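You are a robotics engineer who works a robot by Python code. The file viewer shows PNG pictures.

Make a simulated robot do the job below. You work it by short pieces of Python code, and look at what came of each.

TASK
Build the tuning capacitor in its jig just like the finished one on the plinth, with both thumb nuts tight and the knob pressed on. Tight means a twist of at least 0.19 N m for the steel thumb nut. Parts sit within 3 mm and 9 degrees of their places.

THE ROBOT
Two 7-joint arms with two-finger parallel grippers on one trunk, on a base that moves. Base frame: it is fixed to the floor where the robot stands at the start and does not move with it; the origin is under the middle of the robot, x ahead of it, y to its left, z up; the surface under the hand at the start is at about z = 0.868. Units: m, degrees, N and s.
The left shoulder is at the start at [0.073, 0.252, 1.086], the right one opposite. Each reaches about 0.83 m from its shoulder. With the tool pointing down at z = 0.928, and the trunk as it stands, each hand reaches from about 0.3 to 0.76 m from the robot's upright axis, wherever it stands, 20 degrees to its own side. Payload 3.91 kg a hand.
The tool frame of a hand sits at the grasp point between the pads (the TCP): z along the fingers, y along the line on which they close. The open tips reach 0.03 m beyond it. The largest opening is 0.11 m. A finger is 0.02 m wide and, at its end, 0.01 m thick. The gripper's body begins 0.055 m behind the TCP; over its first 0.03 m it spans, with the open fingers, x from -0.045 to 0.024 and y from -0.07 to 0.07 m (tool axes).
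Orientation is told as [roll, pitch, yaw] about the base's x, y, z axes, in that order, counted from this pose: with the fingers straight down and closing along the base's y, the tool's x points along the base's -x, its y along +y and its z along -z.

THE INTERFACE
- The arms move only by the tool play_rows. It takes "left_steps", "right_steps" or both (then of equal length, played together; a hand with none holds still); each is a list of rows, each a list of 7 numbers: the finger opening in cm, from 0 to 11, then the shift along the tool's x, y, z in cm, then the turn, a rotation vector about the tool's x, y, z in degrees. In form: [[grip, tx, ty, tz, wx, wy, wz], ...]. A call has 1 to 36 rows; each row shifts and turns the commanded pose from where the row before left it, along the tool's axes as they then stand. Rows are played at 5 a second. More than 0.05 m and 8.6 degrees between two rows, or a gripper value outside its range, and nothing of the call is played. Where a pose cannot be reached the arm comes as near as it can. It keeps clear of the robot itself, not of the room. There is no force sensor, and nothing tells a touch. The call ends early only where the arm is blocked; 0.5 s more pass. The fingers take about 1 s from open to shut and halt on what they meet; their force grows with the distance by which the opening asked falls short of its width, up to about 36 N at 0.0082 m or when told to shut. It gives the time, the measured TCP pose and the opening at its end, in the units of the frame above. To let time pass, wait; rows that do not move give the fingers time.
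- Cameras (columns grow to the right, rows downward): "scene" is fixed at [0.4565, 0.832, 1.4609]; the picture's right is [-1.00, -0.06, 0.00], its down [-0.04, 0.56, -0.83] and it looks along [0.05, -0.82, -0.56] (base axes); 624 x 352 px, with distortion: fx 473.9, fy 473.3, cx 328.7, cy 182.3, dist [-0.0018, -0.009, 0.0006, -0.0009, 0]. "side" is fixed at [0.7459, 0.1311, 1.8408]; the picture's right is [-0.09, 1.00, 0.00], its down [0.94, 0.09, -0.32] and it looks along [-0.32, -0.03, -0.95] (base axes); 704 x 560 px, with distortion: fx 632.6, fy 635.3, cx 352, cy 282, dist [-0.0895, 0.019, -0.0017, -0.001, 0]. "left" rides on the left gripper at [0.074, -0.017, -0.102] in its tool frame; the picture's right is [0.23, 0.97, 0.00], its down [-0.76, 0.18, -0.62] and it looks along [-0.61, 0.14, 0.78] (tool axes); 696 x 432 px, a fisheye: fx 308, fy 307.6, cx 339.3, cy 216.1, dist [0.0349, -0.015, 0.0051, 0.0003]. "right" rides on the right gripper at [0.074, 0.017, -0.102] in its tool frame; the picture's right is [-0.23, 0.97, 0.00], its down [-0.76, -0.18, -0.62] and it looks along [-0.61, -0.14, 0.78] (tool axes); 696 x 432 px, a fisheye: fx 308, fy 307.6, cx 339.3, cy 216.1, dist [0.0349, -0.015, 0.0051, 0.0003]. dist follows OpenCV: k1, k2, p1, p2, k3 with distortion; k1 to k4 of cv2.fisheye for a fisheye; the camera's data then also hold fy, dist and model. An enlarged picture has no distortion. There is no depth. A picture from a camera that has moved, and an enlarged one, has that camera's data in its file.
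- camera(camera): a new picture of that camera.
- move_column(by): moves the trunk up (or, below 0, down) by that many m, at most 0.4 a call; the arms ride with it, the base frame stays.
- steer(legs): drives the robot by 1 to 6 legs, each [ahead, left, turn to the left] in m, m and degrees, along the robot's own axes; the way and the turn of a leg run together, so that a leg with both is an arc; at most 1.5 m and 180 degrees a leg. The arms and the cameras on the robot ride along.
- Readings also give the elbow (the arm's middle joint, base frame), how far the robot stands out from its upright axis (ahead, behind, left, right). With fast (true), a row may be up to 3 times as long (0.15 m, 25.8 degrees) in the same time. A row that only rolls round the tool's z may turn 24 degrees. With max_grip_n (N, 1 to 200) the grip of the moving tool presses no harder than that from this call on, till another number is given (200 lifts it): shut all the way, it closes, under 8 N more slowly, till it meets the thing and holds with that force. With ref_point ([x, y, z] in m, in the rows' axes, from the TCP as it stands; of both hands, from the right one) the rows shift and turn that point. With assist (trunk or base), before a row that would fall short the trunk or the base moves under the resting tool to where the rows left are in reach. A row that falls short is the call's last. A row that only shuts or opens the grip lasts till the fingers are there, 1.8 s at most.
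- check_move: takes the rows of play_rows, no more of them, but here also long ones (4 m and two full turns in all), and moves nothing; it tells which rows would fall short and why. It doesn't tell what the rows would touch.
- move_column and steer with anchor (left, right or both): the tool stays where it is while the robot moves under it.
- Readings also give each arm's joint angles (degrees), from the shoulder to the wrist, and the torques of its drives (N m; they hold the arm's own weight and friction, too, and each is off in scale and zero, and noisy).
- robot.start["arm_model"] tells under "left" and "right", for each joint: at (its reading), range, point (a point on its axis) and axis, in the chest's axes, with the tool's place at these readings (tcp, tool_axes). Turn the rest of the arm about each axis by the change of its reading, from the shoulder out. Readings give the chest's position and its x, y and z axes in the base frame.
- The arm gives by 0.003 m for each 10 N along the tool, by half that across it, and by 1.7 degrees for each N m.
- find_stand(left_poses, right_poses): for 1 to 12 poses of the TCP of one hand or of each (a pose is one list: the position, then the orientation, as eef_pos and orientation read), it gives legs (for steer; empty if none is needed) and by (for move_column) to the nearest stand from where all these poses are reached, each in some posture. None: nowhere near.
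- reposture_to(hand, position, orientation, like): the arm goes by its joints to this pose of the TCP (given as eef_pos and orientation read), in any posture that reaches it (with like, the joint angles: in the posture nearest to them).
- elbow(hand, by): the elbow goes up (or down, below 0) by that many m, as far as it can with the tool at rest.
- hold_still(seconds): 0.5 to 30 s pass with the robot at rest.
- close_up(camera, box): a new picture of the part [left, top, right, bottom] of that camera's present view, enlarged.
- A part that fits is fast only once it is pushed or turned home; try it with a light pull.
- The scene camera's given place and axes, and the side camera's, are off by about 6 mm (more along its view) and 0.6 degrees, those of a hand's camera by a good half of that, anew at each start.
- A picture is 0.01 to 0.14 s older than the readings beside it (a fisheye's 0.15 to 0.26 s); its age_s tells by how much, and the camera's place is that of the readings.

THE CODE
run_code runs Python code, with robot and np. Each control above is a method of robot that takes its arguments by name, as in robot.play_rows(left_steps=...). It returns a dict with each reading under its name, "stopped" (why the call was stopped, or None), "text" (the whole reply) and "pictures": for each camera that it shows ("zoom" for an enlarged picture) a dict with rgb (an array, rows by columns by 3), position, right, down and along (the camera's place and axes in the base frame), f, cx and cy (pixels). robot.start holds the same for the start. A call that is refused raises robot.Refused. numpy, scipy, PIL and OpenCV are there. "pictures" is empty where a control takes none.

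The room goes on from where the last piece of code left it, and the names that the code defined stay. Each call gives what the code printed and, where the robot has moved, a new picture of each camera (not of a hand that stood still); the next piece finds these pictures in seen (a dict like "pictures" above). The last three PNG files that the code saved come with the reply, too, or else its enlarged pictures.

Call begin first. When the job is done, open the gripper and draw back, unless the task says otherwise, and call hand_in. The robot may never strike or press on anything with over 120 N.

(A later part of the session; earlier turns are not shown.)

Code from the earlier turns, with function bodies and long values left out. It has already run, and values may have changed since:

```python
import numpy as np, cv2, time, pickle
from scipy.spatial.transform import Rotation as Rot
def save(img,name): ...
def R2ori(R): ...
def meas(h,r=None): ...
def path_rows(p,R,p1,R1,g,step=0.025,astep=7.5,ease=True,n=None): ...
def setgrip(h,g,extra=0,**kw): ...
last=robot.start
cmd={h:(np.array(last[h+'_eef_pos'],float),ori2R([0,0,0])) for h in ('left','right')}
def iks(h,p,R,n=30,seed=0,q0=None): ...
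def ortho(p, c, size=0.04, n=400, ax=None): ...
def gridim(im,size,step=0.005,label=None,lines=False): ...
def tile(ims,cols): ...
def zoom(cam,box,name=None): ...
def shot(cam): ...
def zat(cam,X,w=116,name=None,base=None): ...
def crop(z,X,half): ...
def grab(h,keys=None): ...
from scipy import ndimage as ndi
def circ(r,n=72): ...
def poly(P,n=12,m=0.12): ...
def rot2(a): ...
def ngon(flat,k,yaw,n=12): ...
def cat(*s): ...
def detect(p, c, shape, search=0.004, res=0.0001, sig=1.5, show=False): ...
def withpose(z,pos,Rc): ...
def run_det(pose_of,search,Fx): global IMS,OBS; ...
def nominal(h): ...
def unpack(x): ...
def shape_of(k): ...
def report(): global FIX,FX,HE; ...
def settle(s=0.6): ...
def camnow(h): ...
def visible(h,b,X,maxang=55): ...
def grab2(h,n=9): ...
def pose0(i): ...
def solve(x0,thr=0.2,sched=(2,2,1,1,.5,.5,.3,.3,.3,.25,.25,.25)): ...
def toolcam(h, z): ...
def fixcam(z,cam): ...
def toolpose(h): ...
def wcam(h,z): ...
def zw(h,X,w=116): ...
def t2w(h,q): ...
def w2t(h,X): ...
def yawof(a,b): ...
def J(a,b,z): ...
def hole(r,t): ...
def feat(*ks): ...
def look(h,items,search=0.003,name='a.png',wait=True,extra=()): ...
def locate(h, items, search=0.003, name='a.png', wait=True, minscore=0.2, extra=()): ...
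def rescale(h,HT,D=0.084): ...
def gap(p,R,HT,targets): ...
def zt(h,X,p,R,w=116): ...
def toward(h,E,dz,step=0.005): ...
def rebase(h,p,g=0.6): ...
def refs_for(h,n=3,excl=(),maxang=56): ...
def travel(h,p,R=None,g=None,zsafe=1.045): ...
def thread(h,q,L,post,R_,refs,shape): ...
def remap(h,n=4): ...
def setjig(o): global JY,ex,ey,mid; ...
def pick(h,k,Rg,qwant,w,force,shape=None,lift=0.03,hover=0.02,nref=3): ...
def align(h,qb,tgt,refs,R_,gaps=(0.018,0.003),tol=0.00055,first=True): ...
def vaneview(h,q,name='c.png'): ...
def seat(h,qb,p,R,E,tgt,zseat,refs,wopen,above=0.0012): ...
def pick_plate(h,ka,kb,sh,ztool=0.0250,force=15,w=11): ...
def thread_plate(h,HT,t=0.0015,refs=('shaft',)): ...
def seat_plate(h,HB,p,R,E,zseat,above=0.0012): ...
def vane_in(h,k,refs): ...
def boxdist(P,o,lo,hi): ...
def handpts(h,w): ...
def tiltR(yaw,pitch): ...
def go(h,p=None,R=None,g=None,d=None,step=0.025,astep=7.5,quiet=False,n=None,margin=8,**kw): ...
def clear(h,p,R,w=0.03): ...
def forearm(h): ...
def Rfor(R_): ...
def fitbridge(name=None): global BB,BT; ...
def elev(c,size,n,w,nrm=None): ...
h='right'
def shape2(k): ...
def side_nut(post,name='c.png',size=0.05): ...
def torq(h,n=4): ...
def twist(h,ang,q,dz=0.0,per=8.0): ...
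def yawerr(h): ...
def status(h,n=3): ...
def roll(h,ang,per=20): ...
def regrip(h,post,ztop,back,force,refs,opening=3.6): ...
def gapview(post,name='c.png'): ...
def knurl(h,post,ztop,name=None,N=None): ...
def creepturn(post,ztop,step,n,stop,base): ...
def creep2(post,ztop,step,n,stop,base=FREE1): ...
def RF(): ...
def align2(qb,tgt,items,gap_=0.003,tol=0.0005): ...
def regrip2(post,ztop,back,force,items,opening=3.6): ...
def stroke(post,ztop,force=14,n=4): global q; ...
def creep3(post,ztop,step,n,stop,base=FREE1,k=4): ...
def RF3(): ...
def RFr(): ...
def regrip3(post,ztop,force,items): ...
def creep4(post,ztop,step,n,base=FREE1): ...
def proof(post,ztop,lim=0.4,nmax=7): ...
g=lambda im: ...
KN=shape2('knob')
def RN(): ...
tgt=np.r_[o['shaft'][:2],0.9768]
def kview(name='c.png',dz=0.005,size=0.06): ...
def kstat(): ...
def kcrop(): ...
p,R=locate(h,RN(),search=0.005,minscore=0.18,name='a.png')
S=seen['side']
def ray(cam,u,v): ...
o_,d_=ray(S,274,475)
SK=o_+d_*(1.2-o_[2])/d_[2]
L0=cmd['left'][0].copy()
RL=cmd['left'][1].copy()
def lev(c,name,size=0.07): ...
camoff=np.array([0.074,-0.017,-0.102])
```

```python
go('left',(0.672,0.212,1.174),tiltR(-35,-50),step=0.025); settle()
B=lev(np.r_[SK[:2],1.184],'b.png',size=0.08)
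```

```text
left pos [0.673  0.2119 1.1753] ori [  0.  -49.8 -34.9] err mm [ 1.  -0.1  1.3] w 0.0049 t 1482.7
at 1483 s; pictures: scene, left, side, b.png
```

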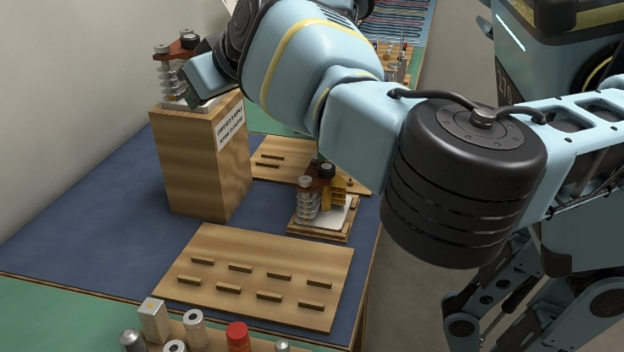

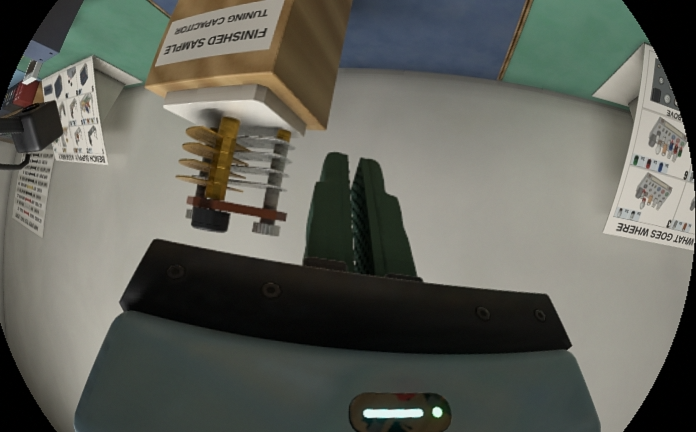

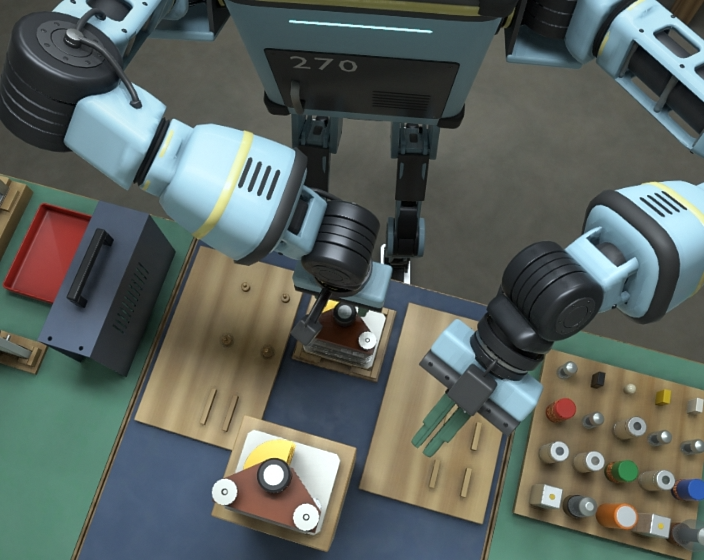

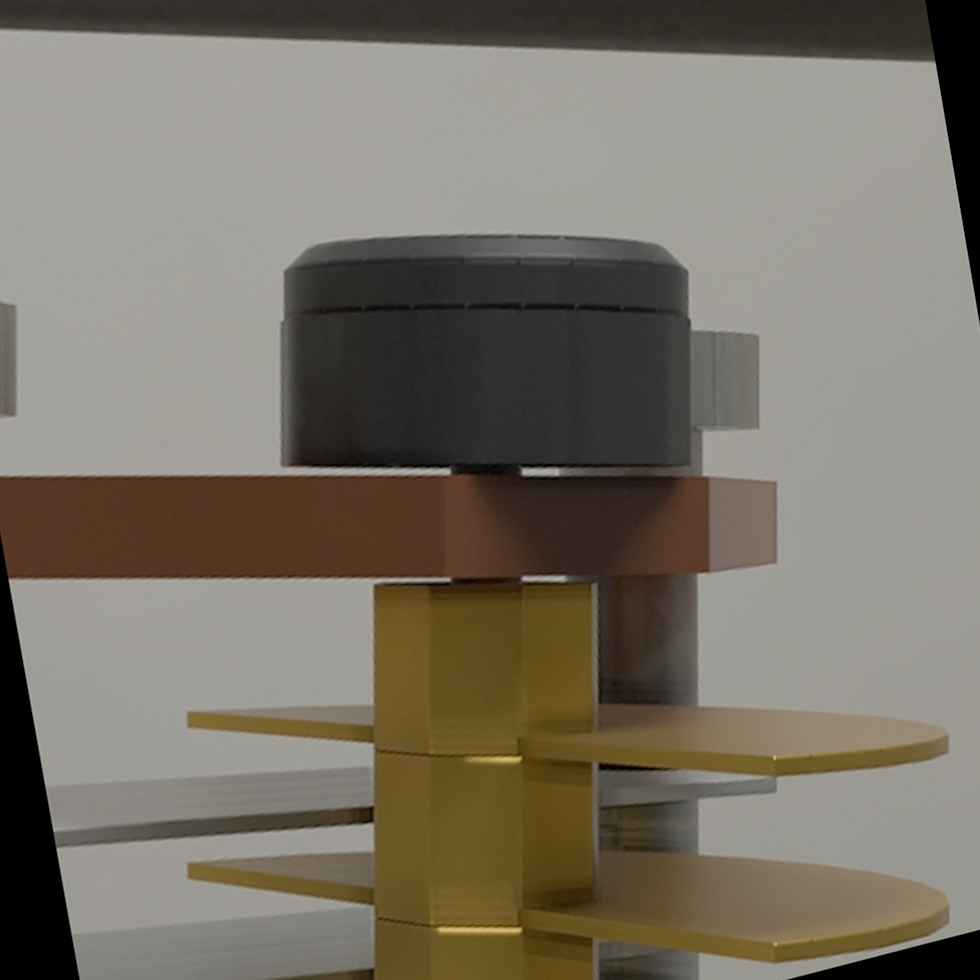

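```python
r_=elev(np.r_[SK[:2],1.15]+[0.012,0.008,0],0.15,1050,190); SAMP=np.ascontiguousarray(g([x for x in r_ if isinstance(x,np.ndarray) and x.ndim==3][0])); save(SAMP,'b.png')
go('left',L0+[0,0,0.09],RL,step=0.025,quiet=True)
go('left',L0+[0,0,-0.039],step=0.02); settle()
p,R=locate(h,RN(),search=0.004,minscore=0.18,name=None); rebase(h,p,1.0)
o=look(h,{'knob':(np.r_[tgt[:2],0.9835],KN)},search=0.003,name=None); KT=o['knob']; print(KT)
setgrip(h,0,max_grip_n=20)
go(h,KT+[0,0,0.030+0.004],step=0.008); settle()
p,R=locate(h,RN(),search=0.004,minscore=0.18,name=None); print('tcp-knob',(p-KT)*1000)
A=lev(np.r_[tgt[:2],0.972],'a.png')
```

```text
left pos [0.5101 0.2697 0.956 ] ori [ -0.1 -49.9 -55.1] err mm [ 0.1 -0.3 -0. ] w 0.0049 t 1487.8
  true-cmd (ex,ey,z) -0.28 0.12 -0.08 | res {'nutR': 0.19, 'nutL': 0.13}
  knob off mm (ex,ey) -0.10 -0.18 score 0.62
[0.4996 0.0944 0.9835]
right width 0.0001
right pos [0.4995 0.0943 1.0179] ori [  0.    0.  169.9] err mm [-0.1 -0.1  0.4] w 0.0001 t 1493.0
  true-cmd (ex,ey,z) -0.94 0.55 0.10 | res {'nutR': 0.22, 'nutL': 0.17}
tcp-knob [-0.8245  0.7101 34.101 ]
at 1494 s; pictures: scene, right, left, side, b.png, a.png
```

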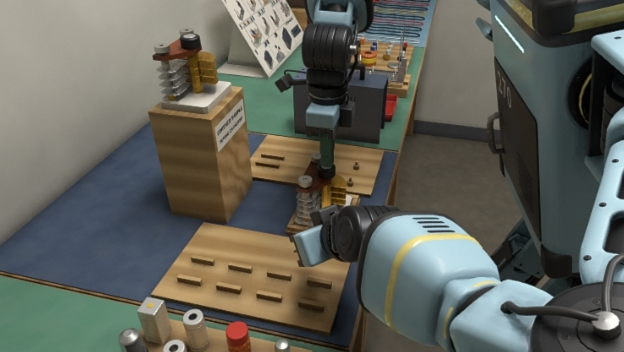

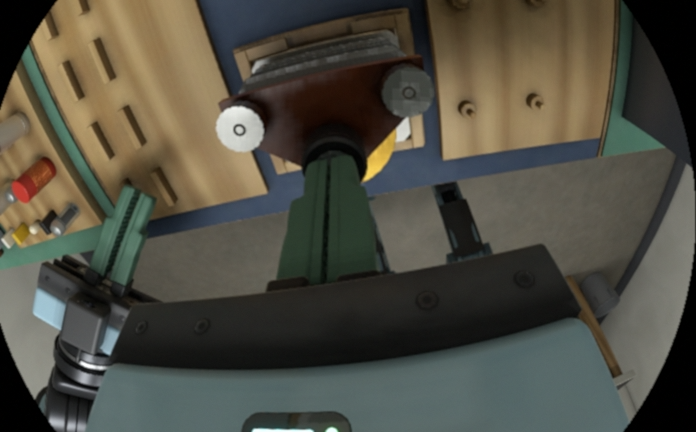

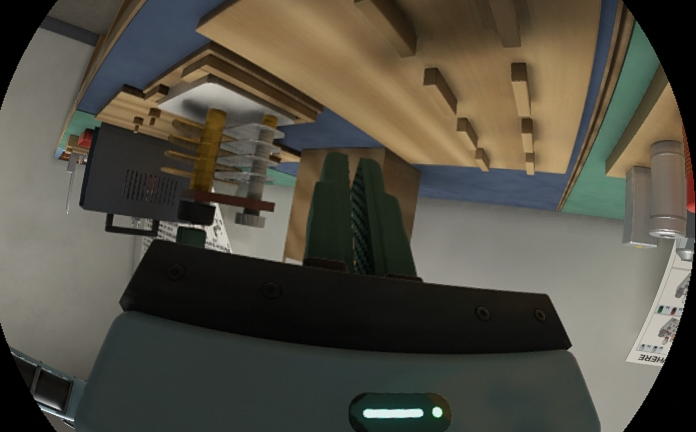

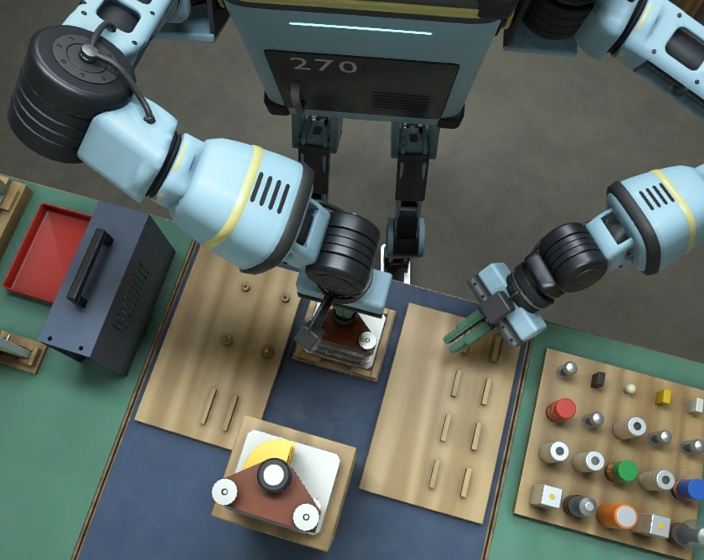

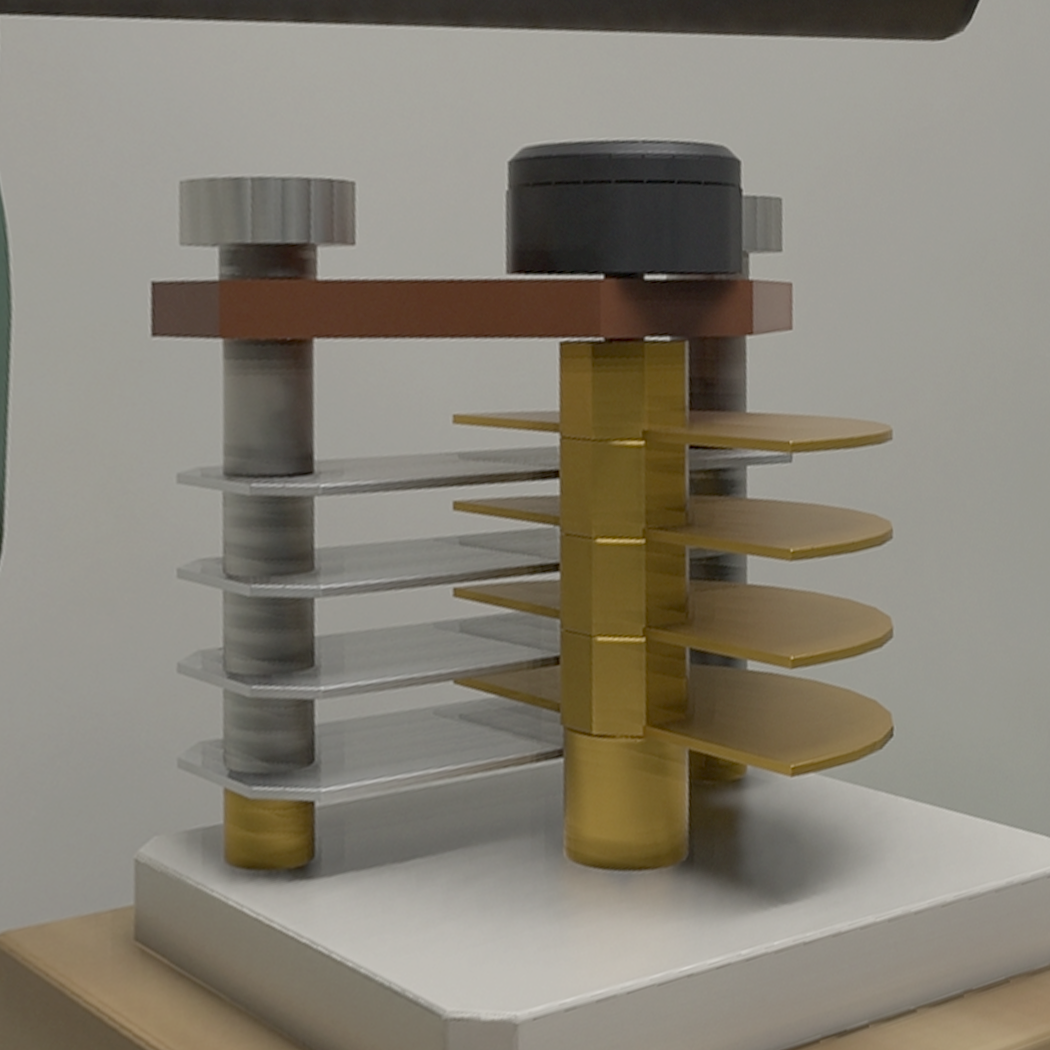

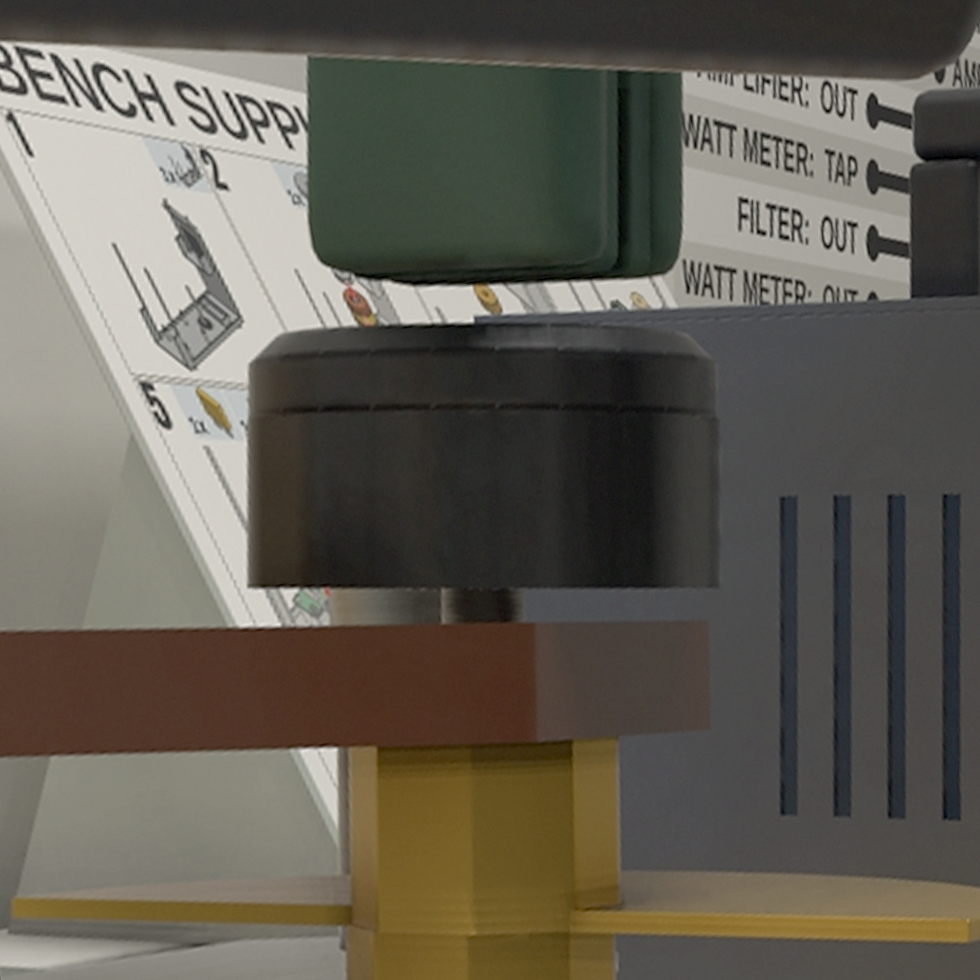

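```python
AM=robot.start['arm_model']['right']; print(AM.keys() if isinstance(AM,dict) else AM)
def gapmm():
    r_=elev(np.r_[tgt[:2],0.967],0.07,980,90); im=g([x for x in r_ if isinstance(x,np.ndarray) and x.ndim==3][0]).astype(float)
    b=im[430:620,570:660].mean(1); d1=np.gradient(ndi.gaussian_filter1d(b[:,2],1.5)); d2=np.gradient(ndi.gaussian_filter1d(b[:,0]-b[:,2],1.5))
    def pk(d):
        i=int(np.argmax(d[2:-2]))+2; return i+0.5*(d[i-1]-d[i+1])/(d[i-1]-2*d[i]+d[i+1])
    return (pk(d2)-pk(d1))/14.03, pk(d1)+430, pk(d2)+430
print(gapmm())
```

```text
dict_keys(['at', 'range', 'point', 'axis', 'slides', 'tcp', 'tool_axes'])
(np.float64(2.4080325170719417), np.float64(517.9918307829155), np.float64(551.7765269974348))
at 1494 s; pictures: 4000_zoom.png
```

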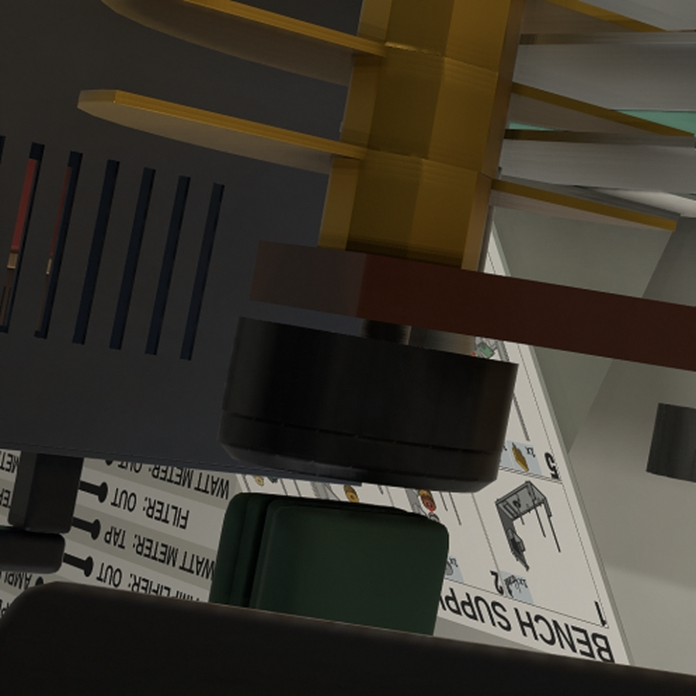

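```python
def jac():
    qj=np.array(last['right_joint angles'])-np.array(AM['at']); Rm=np.eye(3); tm=np.zeros(3); ax=[];pt=[]
    for i in range(7):
        a=Rm@np.array(AM['axis'][i]); p_=Rm@np.array(AM['point'][i])+tm; ax.append(a); pt.append(p_)
        Ri=Rot.from_rotvec(a*np.radians(qj[i])).as_matrix(); Rm=Ri@Rm; tm=Ri@(tm-p_)+p_
    tcp=Rm@np.array(AM['tcp'])+tm; C=np.array(last['chest axes']).T
    tip=tcp+C.T@np.array([0,0,-0.03])
    return np.array([C@np.cross(a,tip-p_) for a,p_ in zip(ax,pt)]), np.array(last['chest position'])+C@tcp
Jm,tc=jac(); print(np.round(Jm,3),tc,meas(h)[0])
t0=torq(h,4)
go(h,d=(0.0006,-0.0005,-0.003),step=0.001,quiet=True)
for i in range(10):
    r=go(h,d=(0,0,-0.002),step=0.001,quiet=True); t=torq(h,2); Fv=np.linalg.lstsq(jac()[0],t-t0,rcond=None)[0]
    gm=gapmm(); print(i,r['stopped'],'F',np.round(Fv,1),'gap %.2f  knob %.1f bridge %.1f'%gm,'z %.4f'%meas(h)[0][2])
    if abs(Fv[2])>48 or r['stopped']: break
A=lev(np.r_[tgt[:2],0.972],'a.png')
```

```text
[[ 0.236  0.     0.378]
 [ 0.229 -0.229  0.117]
 [-0.099  0.381  0.258]
 [-0.401 -0.072 -0.128]
 [-0.183  0.033  0.   ]
 [-0.039 -0.216 -0.   ]
 [-0.    -0.    -0.   ]] [0.4999 0.0955 1.017 ] [0.4995 0.0943 1.0177]
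0 None F [-0.5 -1.  -1.1] gap 2.40  knob 517.0 bridge 550.7 z 1.0144
1 None F [ 0.2  0.1 -5.6] gap 2.39  knob 516.7 bridge 550.2 z 1.0144
2 None F [  1.   -0.6 -12.1] gap 2.38  knob 517.5 bridge 550.9 z 1.0144
3 None F [  1.1   0.2 -17.2] gap 2.38  knob 520.7 bridge 554.1 z 1.0144
4 None F [  2.5   0.6 -21.5] gap 2.40  knob 522.4 bridge 556.1 z 1.0144
5 None F [  2.6   1.8 -27. ] gap 2.38  knob 526.2 bridge 559.6 z 1.0144
6 None F [  2.7   1.7 -28.9] gap 2.36  knob 528.9 bridge 562.0 z 1.0144
7 None F [  4.    2.7 -36.5] gap 2.35  knob 529.2 bridge 562.1 z 1.0143
8 None F [  3.4   3.6 -40. ] gap 2.34  knob 531.2 bridge 564.1 z 1.0143
9 None F [  3.6   4.4 -44.7] gap 2.33  knob 536.6 bridge 569.3 z 1.0143
at 1513 s; pictures: scene, right, side, a.png
```

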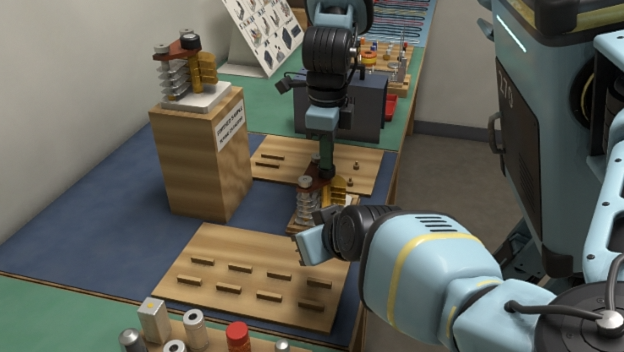

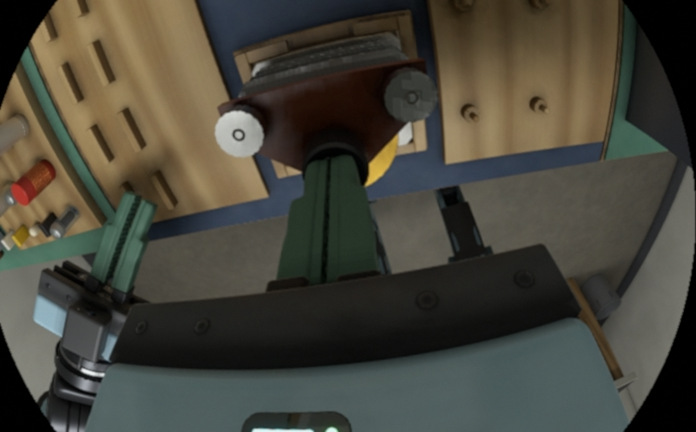

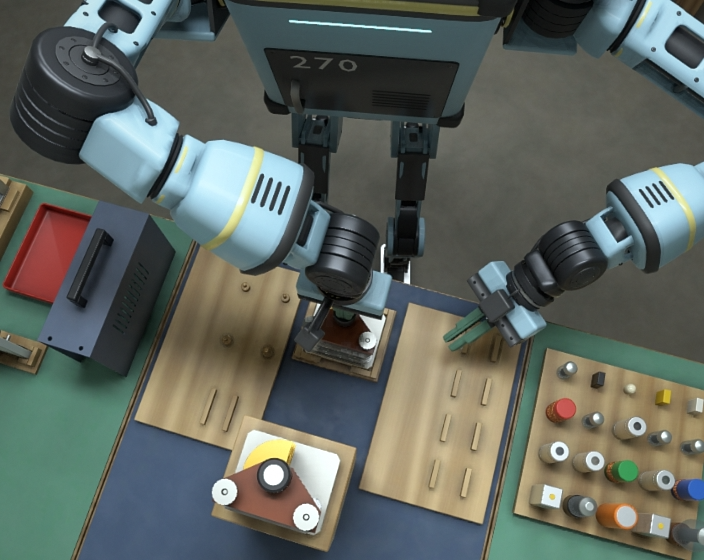

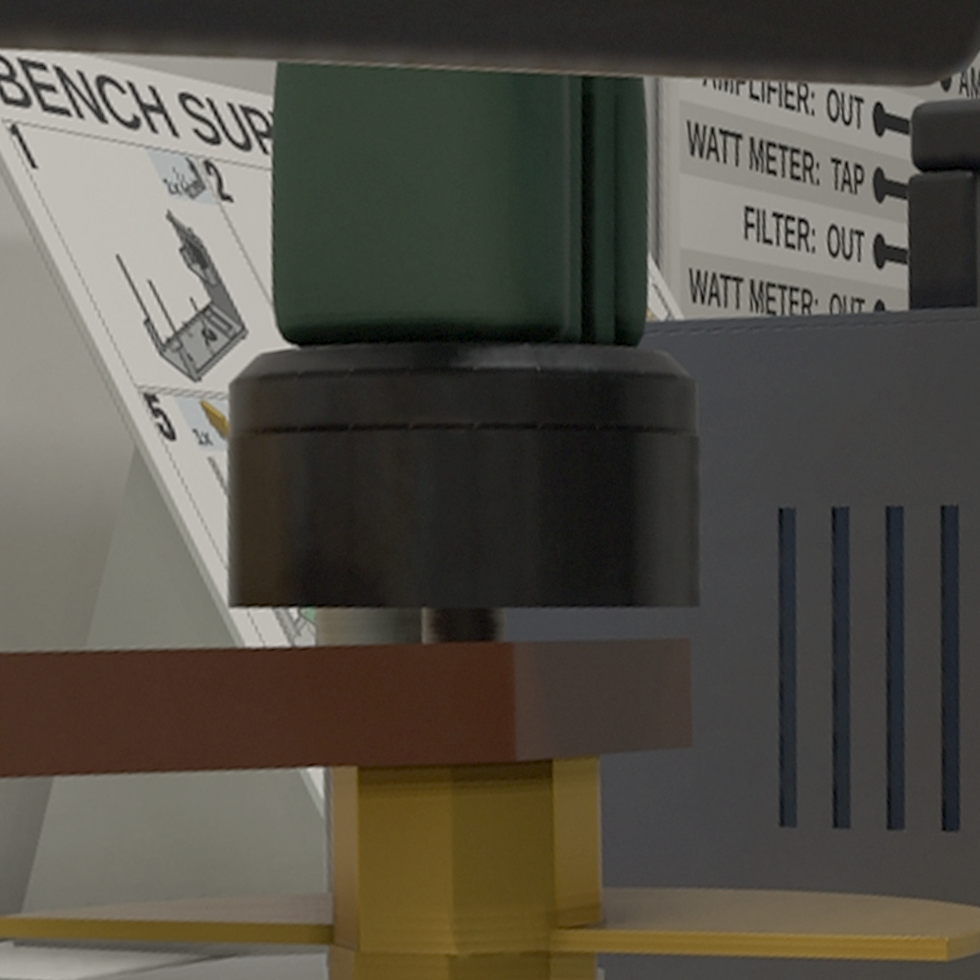

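```python
go(h,d=(0,0,0.022),step=0.003,quiet=True)
go(h,d=(0,0,0.04),step=0.01); settle(); print(gapmm())
def wide(c,name):
    r_=elev(np.array(c),0.15,1050,190); im=np.ascontiguousarray(g([x for x in r_ if isinstance(x,np.ndarray) and x.ndim==3][0])); save(im,name); return im
OURS=wide(np.r_[tgt[:2],0.932]+[0.012,0.004,0],'a.png')
r_=elev(np.r_[tgt[:2],0.925],0.10,1400,130); OZ=np.ascontiguousarray(g([x for x in r_ if isinstance(x,np.ndarray) and x.ndim==3][0])); save(OZ[:,400:1000],'c.png')
```

```text
right pos [0.5009 0.0959 1.0557] ori [  0.    0.1 169.9] err mm [ 0.7  2.  -0.8] w 0.0001 t 1517.9
(np.float64(2.4224876848068266), np.float64(518.6798456419187), np.float64(552.6673478597586))
at 1519 s; pictures: scene, right, side, a.png, c.png
```

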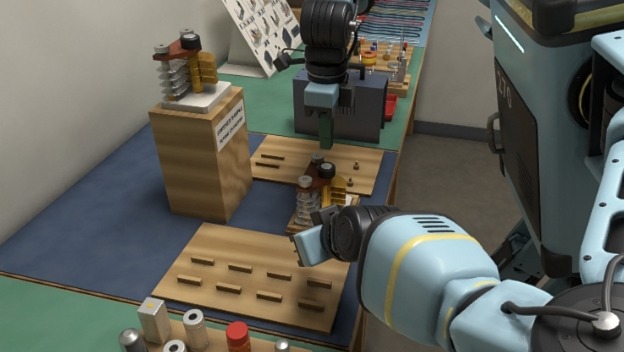

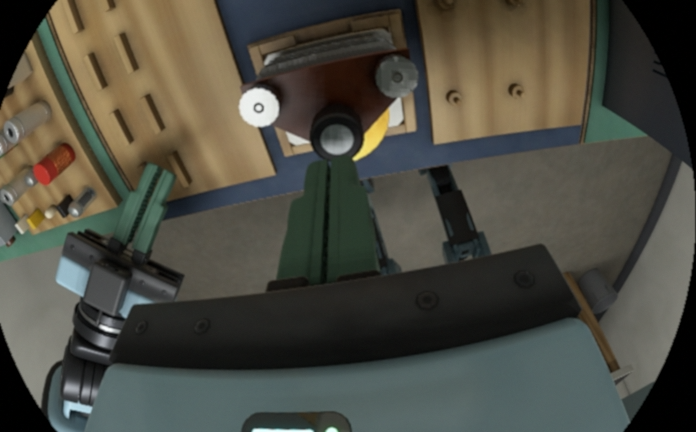

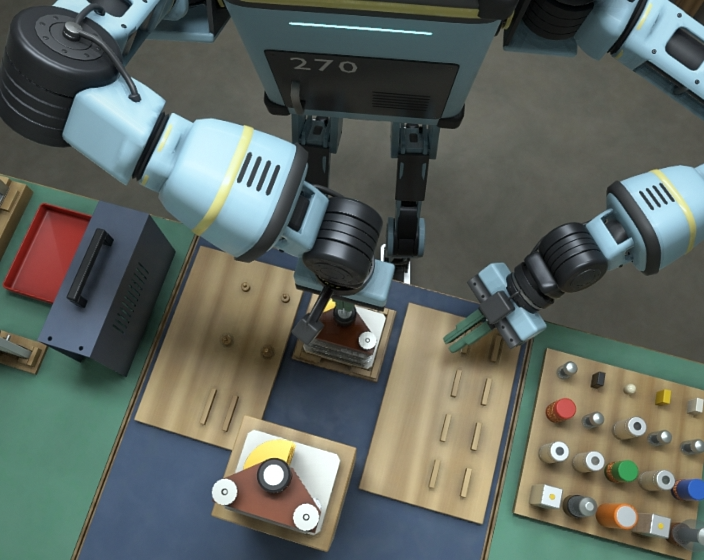

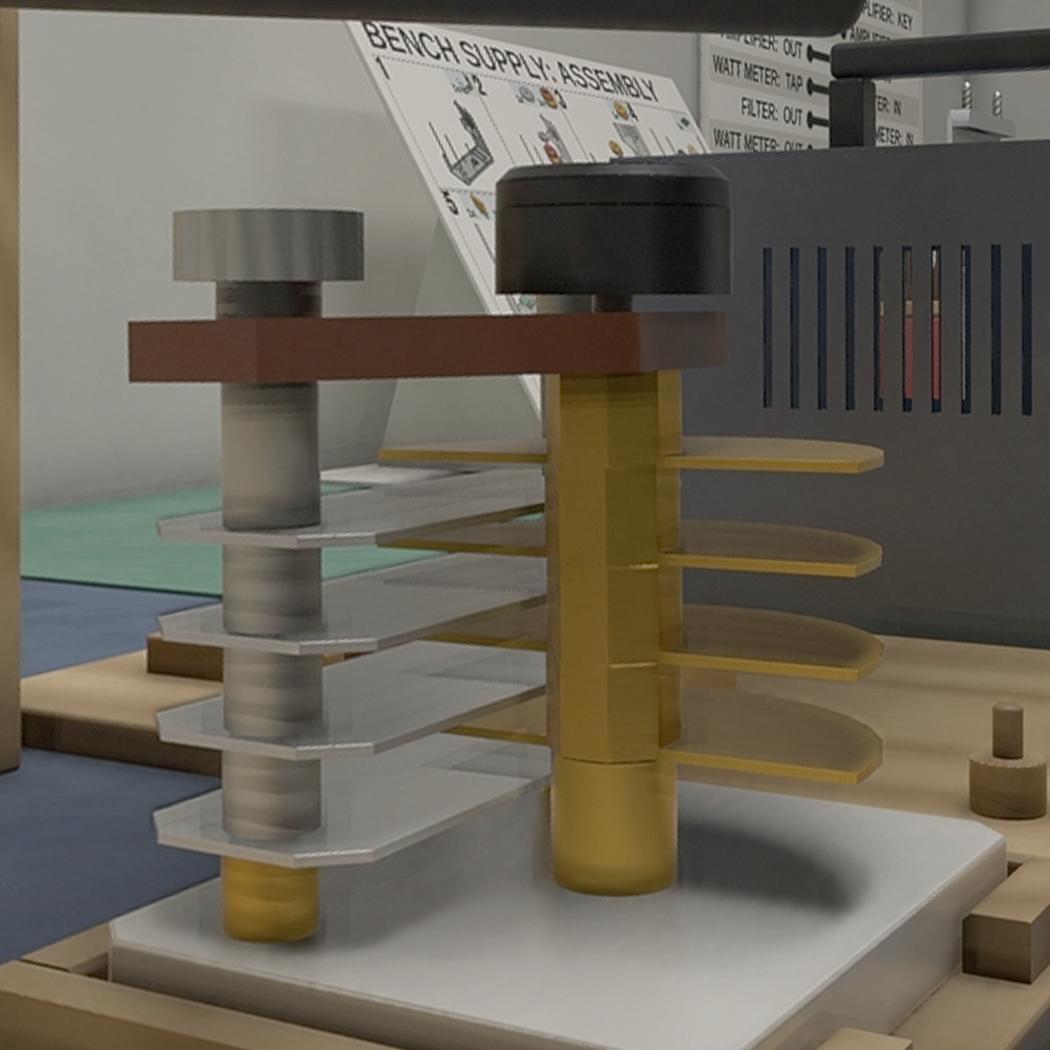

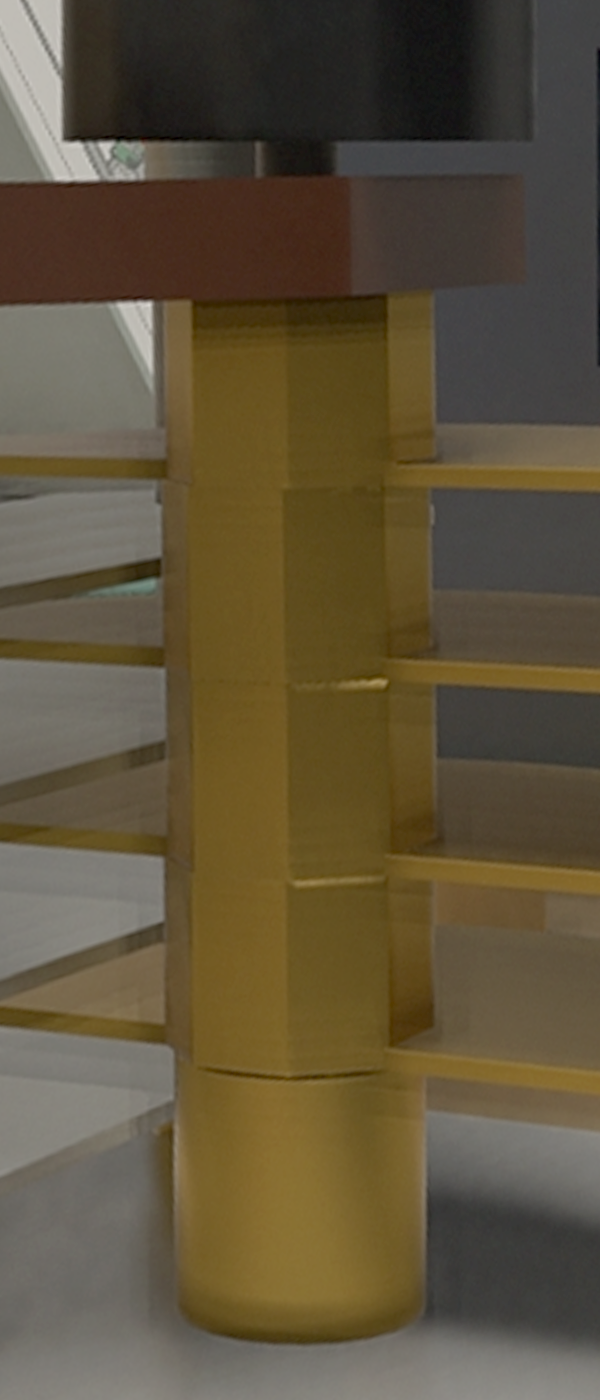

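```python
p,R=locate(h,RN(),search=0.004,minscore=0.18,name=None); rebase(h,p,1.0)
o=look(h,{'knob':(np.r_[tgt[:2],0.9835],KN)},search=0.003,name=None); KT=o['knob']
go(h,KT+[0,0,0.030+0.003],step=0.008,quiet=True); settle()
p,R=locate(h,RN(),search=0.004,minscore=0.18,name=None); e=KT-p; print('tcp-knob',-e*1000)
t0=torq(h,4); z0=cmd[h][0][2]
go(h,d=(e[0]*0.7,e[1]*0.7,-0.002),step=0.001,quiet=True)
for i,dz in enumerate([0.006,0.006,0.005,0.003,0.003,0.002,0.002,0.002]):
    r=go(h,d=(-0.035*dz,-0.04*dz,-dz),step=0.001,quiet=True); t=torq(h,2); Jm=jac()[0]; Fv=np.linalg.lstsq(Jm,t-t0,rcond=None)[0]
    gm=gapmm(); over=(meas(h)[0][2]-cmd[h][0][2])*1000
    print(i,r['stopped'],'F',np.round(Fv,1),'res',np.round((t-t0-Jm@Fv)[:4],2),'over %.1f mm'%over,'gap %.2f'%gm[0])
    if abs(Fv[2])>66 or over>27 or r['stopped'] or gm[0]<1.7: break
go(h,(cmd[h][0][0]+0.001,cmd[h][0][1]+0.001,z0+0.002),step=0.003,quiet=True)
go(h,d=(0,0,0.03),step=0.01); settle(); print(gapmm())
A=lev(np.r_[tgt[:2],0.967],'a.png')
```

```text
true-cmd (ex,ey,z) -0.41 1.72 -1.06 | res {'nutR': 0.19, 'nutL': 0.16}
  knob off mm (ex,ey) -0.17 -0.25 score 0.63
  true-cmd (ex,ey,z) -1.17 -1.39 0.94 | res {'nutR': 0.23, 'nutL': 0.17}
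tcp-knob [-1.4096 -1.1542 33.9417]
0 None F [  2.7  -0.5 -10.5] res [ 0.02 -0.06 -0.04 -0.06] over 4.9 mm gap 2.39
1 None F [  2.5   3.3 -22.1] res [ 0.2  -0.49 -0.18 -0.22] over 10.9 mm gap 2.37
2 None F [  2.6   4.7 -31.7] res [ 0.29 -0.66 -0.25 -0.22] over 15.9 mm gap 2.34
3 None F [  4.1   7.  -41.7] res [ 0.45 -1.07 -0.39 -0.42] over 18.8 mm gap 2.34
4 None F [  4.4   7.7 -48. ] res [ 0.44 -1.08 -0.39 -0.42] over 21.8 mm gap 2.33
5 None F [  5.1   8.3 -50. ] res [ 0.08 -0.65 -0.08 -0.51] over 23.8 mm gap 2.29
6 None F [  4.9   8.6 -56.8] res [ 0.33 -0.94 -0.29 -0.44] over 25.8 mm gap 2.29
7 None F [  6.2   9.2 -62.5] res [ 0.27 -0.87 -0.27 -0.51] over 27.8 mm gap 2.27
right pos [0.5004 0.0962 1.0484] ori [  0.    0.1 169.9] err mm [-0.1  1.2 -0.1] w 0.0001 t 1551.0
(np.float64(2.4206031415889355), np.float64(525.7280663972125), np.float64(559.6891284737053))
at 1552 s; pictures: scene, right, side, a.png
```

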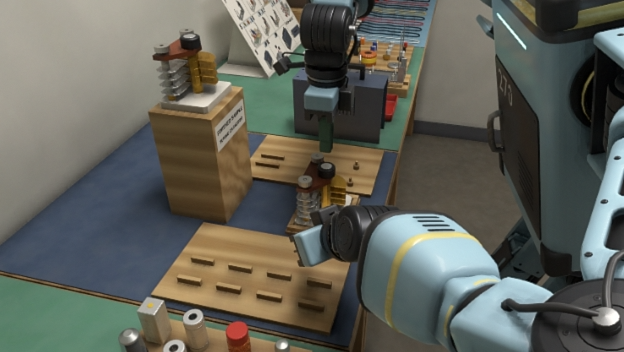

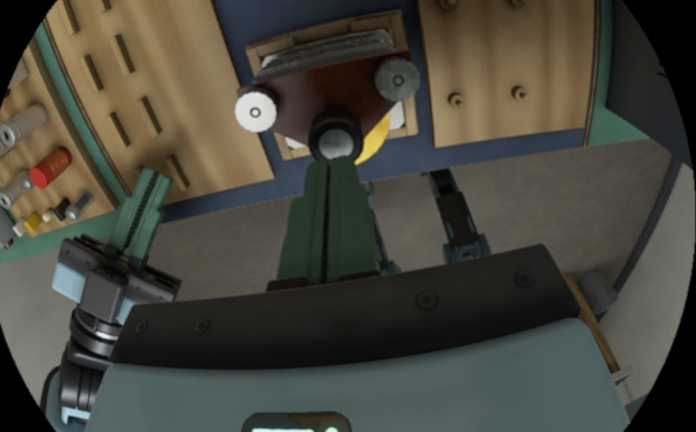

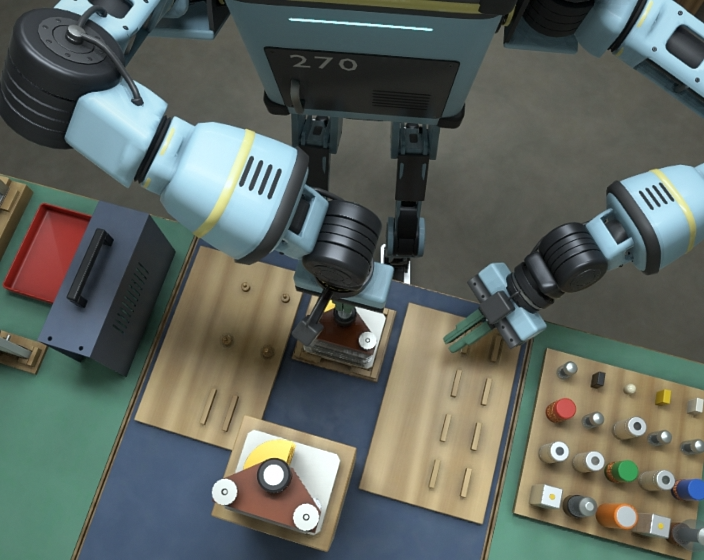

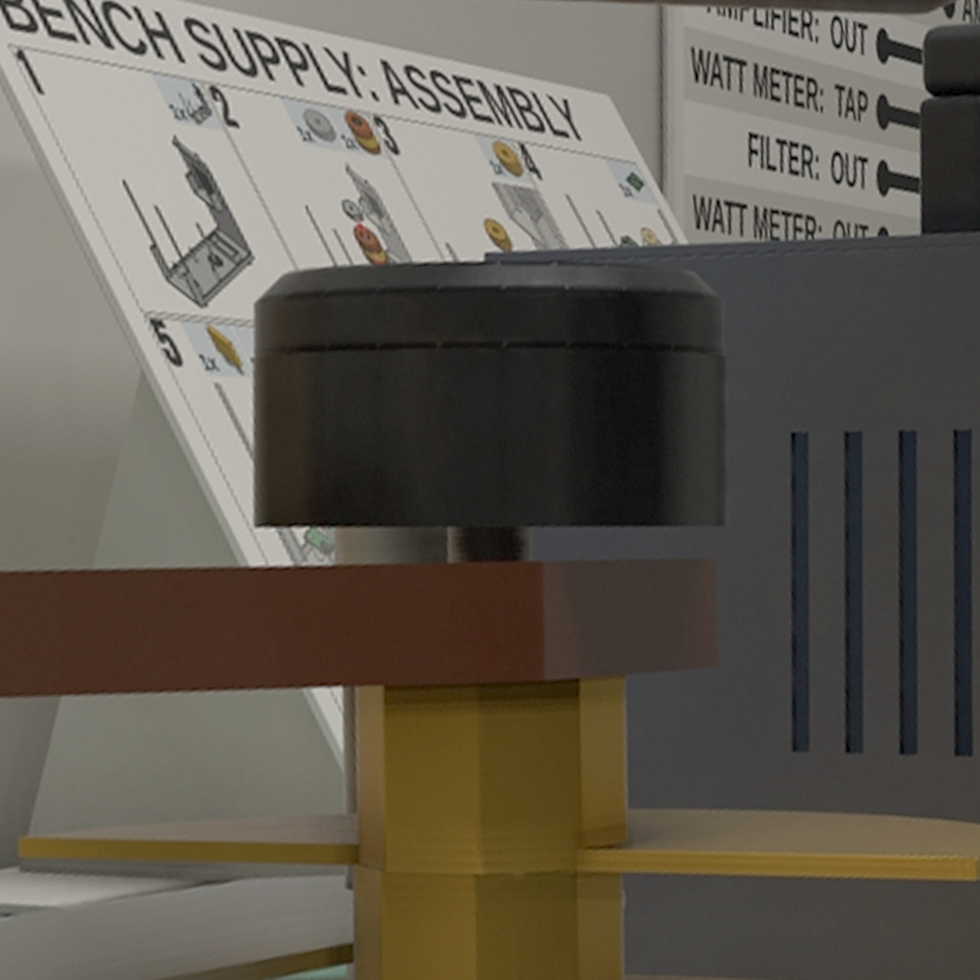

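```python
setgrip(h,4.4,max_grip_n=200); settle()
p,R=locate(h,RN(),search=0.004,minscore=0.18,name=None); rebase(h,p,1.0)
o=look(h,{'knob':(np.r_[tgt[:2],0.9835],KN)},search=0.003,name=None); KT=o['knob']
go(h,KT+[0,0,0.017],step=0.008,quiet=True); settle()
for it in range(3):
    o=look(h,{'knob':(KT,KN)},search=0.003,name=None); qq=w2t(h,o['knob']); print(qq*1000)
    if np.hypot(*qq[:2])<0.0007 or it==2: break
    go(h,d=np.r_[0.7*(o['knob']-cmd[h][0])[:2],0],quiet=True)
t0=torq(h,4); setgrip(h,0,extra=1,max_grip_n=25); g0=gapmm(); print('gripped',g0)
up=0
for i in range(5):
    go(h,d=(0,0,0.001),step=0.0005,quiet=True); up+=0.001; t=torq(h,3); Fv=np.linalg.lstsq(jac()[0],t-t0,rcond=None)[0]; gm=gapmm()
    print('F',np.round(Fv,1),'gap %.2f'%gm[0],'bridge rise %.2f mm'%((g0[2]-gm[2])/14))
    if Fv[2]>8 or (g0[2]-gm[2])/14>0.6 or gm[0]>2.8: break
go(h,d=(0,0,-up),step=0.0005,quiet=True); settle(); print(gapmm())
setgrip(h,4.4,max_grip_n=200)
go(h,d=(0,0,0.06),step=0.01); settle(); print(gapmm())
```

```text
right width 0.0446
  true-cmd (ex,ey,z) -0.25 0.13 1.09 | res {'nutR': 0.31, 'nutL': 0.27}
  knob off mm (ex,ey) -0.01 -0.14 score 0.61
  knob off mm (ex,ey) -0.28 -1.11 score 0.61
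[-0.3237  1.1076 16.9995]
  knob off mm (ex,ey) -0.72 -0.94 score 0.61
[-0.551   0.1625 16.9991]
right width 0.0323
gripped (np.float64(2.3923146634041452), np.float64(519.521630842117), np.float64(553.0858055696772))
F [ 0.7  0.2 -1.3] gap 2.41 bridge rise -0.01 mm
F [ 0.6 -0.9  6.1] gap 2.42 bridge rise 0.01 mm
F [0.6 0.5 1. ] gap 5.24 bridge rise 0.56 mm
(np.float64(2.5259166937638686), np.float64(516.9624846496347), np.float64(552.4010958631418))
right width 0.0445
right pos [0.4998 0.0938 1.0606] ori [  0.    0.1 169.9] err mm [0.5 0.1 0.1] w 0.0445 t 1573.0
(np.float64(1.3892366167408299), np.float64(533.8557970526101), np.float64(553.3467867854839))
at 1574 s; pictures: scene, right, side, 4172_zoom.png, 4176_zoom.png, 4181_zoom.png
```

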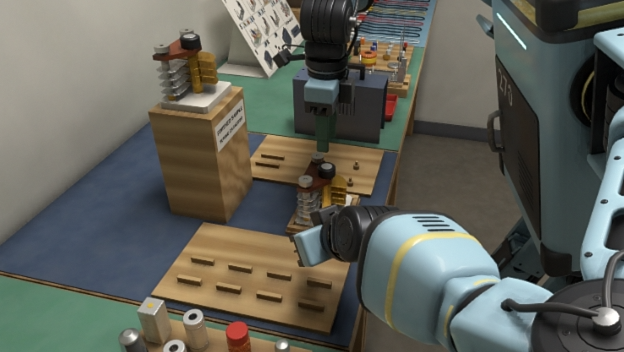

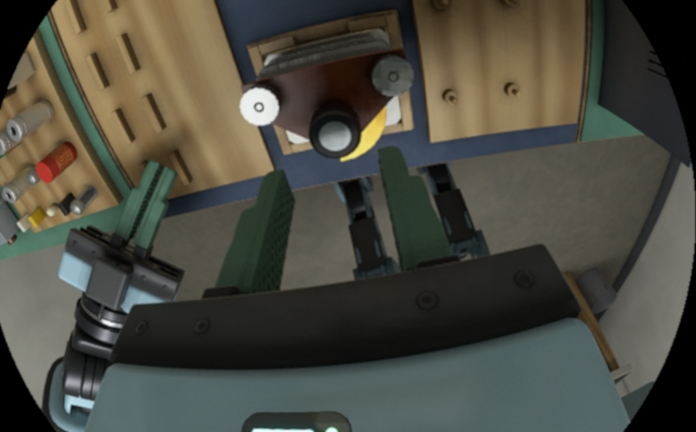

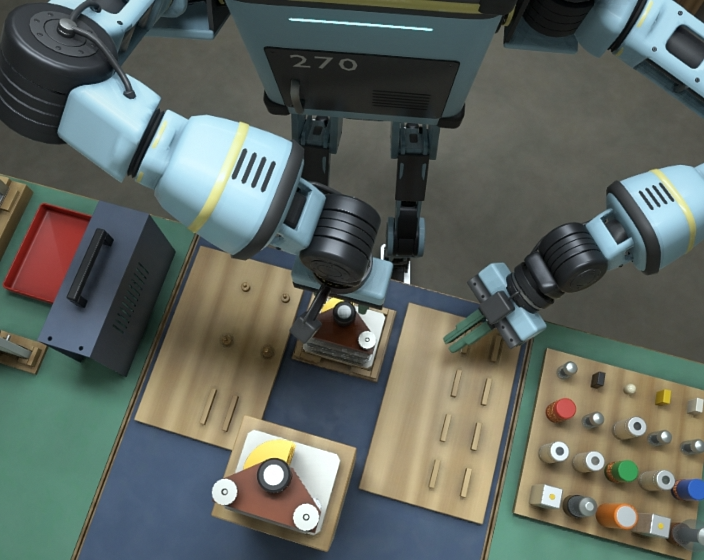

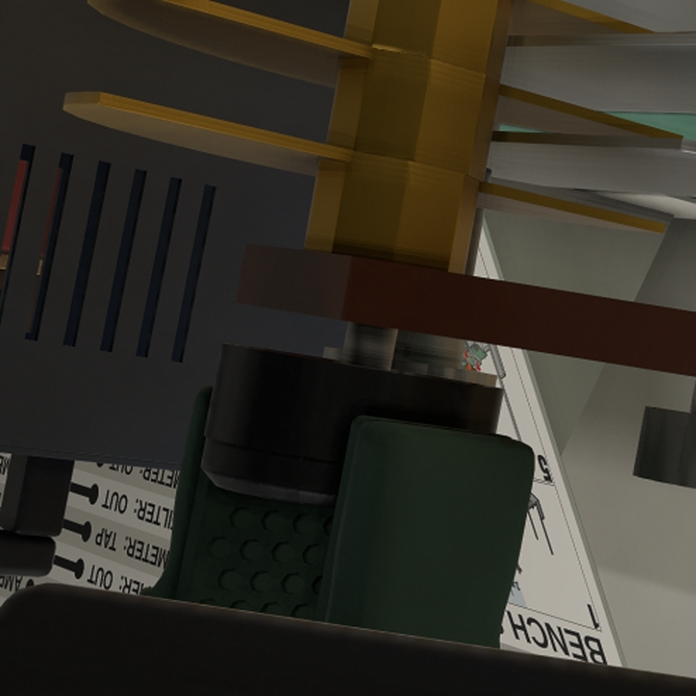

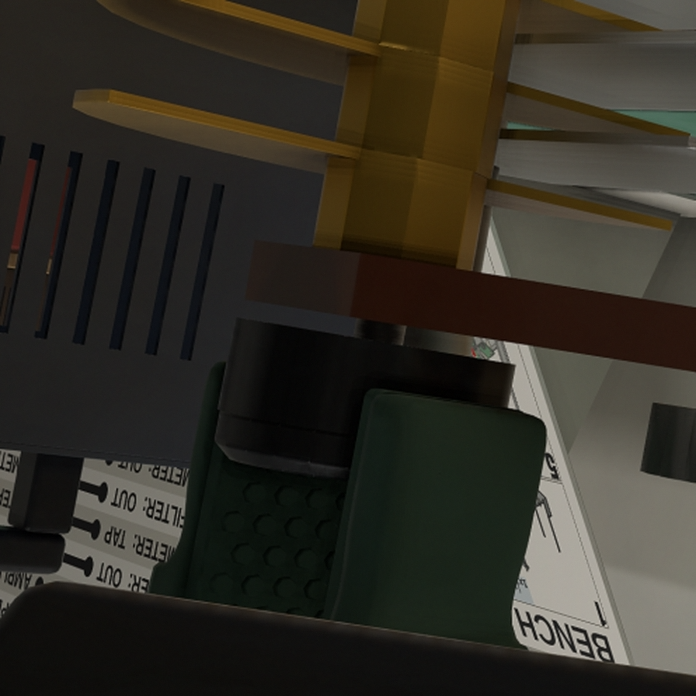

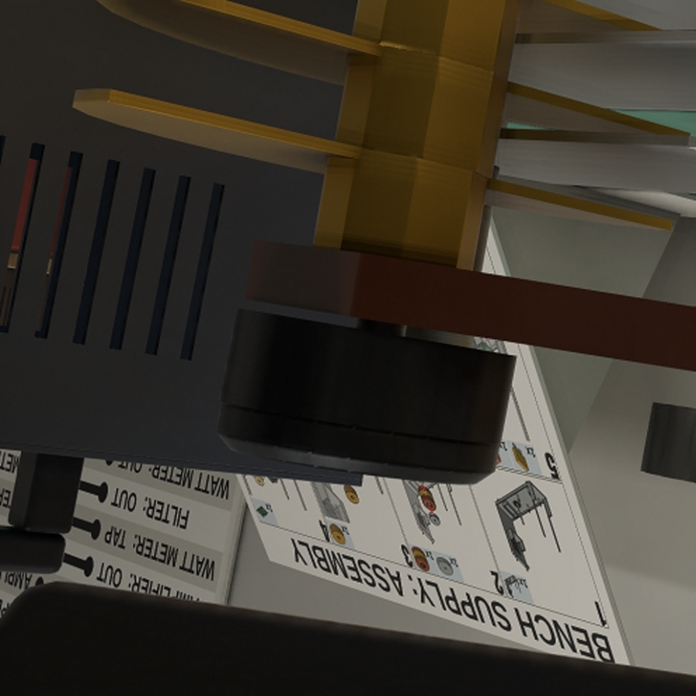

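```python
setgrip(h,0,max_grip_n=20); settle()
p,R=locate(h,RN(),search=0.004,minscore=0.18,name=None); rebase(h,p,1.0)
o=look(h,{'knob':(np.r_[tgt[:2],0.9825],KN)},search=0.003,name=None); KT=o['knob']
go(h,KT+[0,0,0.030+0.003],step=0.008,quiet=True); settle()
p,R=locate(h,RN(),search=0.004,minscore=0.18,name=None); e=KT-p; print('tcp-knob',-e*1000)
t0=torq(h,4); z0=cmd[h][0][2]
go(h,d=(e[0]*0.7,e[1]*0.7,-0.002),step=0.001,quiet=True)
for i,dz in enumerate([0.003,0.004,0.004,0.003,0.003,0.002]):
    r=go(h,d=(-0.035*dz,-0.04*dz,-dz),step=0.001,quiet=True); t=torq(h,2); Jm=jac()[0]; Fv=np.linalg.lstsq(Jm,t-t0,rcond=None)[0]
    gm=gapmm(); over=(meas(h)[0][2]-cmd[h][0][2])*1000
    print(i,r['stopped'],'F',np.round(Fv,1),'over %.1f mm'%over,'gap %.2f'%gm[0])
    if abs(Fv[2])>33 or r['stopped']: break
go(h,(cmd[h][0][0]+0.0005,cmd[h][0][1]+0.0005,z0+0.002),step=0.003,quiet=True)
go(h,d=(0,0,0.02),step=0.01); settle(); print(gapmm())
A=lev(np.r_[tgt[:2],0.967],'a.png')
```

```text
right width 0.0
  true-cmd (ex,ey,z) 1.02 0.70 0.14 | res {'nutR': 0.34, 'nutL': 0.38}
  knob off mm (ex,ey) 0.18 -0.33 score 0.58
  true-cmd (ex,ey,z) -0.47 0.60 0.09 | res {'nutR': 0.36, 'nutL': 0.37}
tcp-knob [-0.35    0.6799 33.0947]
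0 None F [ 1.8 -1.2 -4. ] over 1.5 mm gap 2.13
1 None F [  2.9   2.3 -16.8] over 5.5 mm gap 2.08
2 None F [  3.7   4.1 -24.1] over 9.5 mm gap 2.07
3 None F [  4.4   4.6 -30.1] over 12.5 mm gap 2.04
4 None F [  5.    6.4 -38.3] over 15.4 mm gap 2.04
right pos [0.5019 0.0946 1.0368] ori [  0.    0.1 169.9] err mm [ 1.9  1.  -0.7] w 0.0 t 1599.2
(np.float64(2.4234813380338753), np.float64(521.546247442266), np.float64(555.5476906148813))
at 1600 s; pictures: scene, right, side, a.png
```

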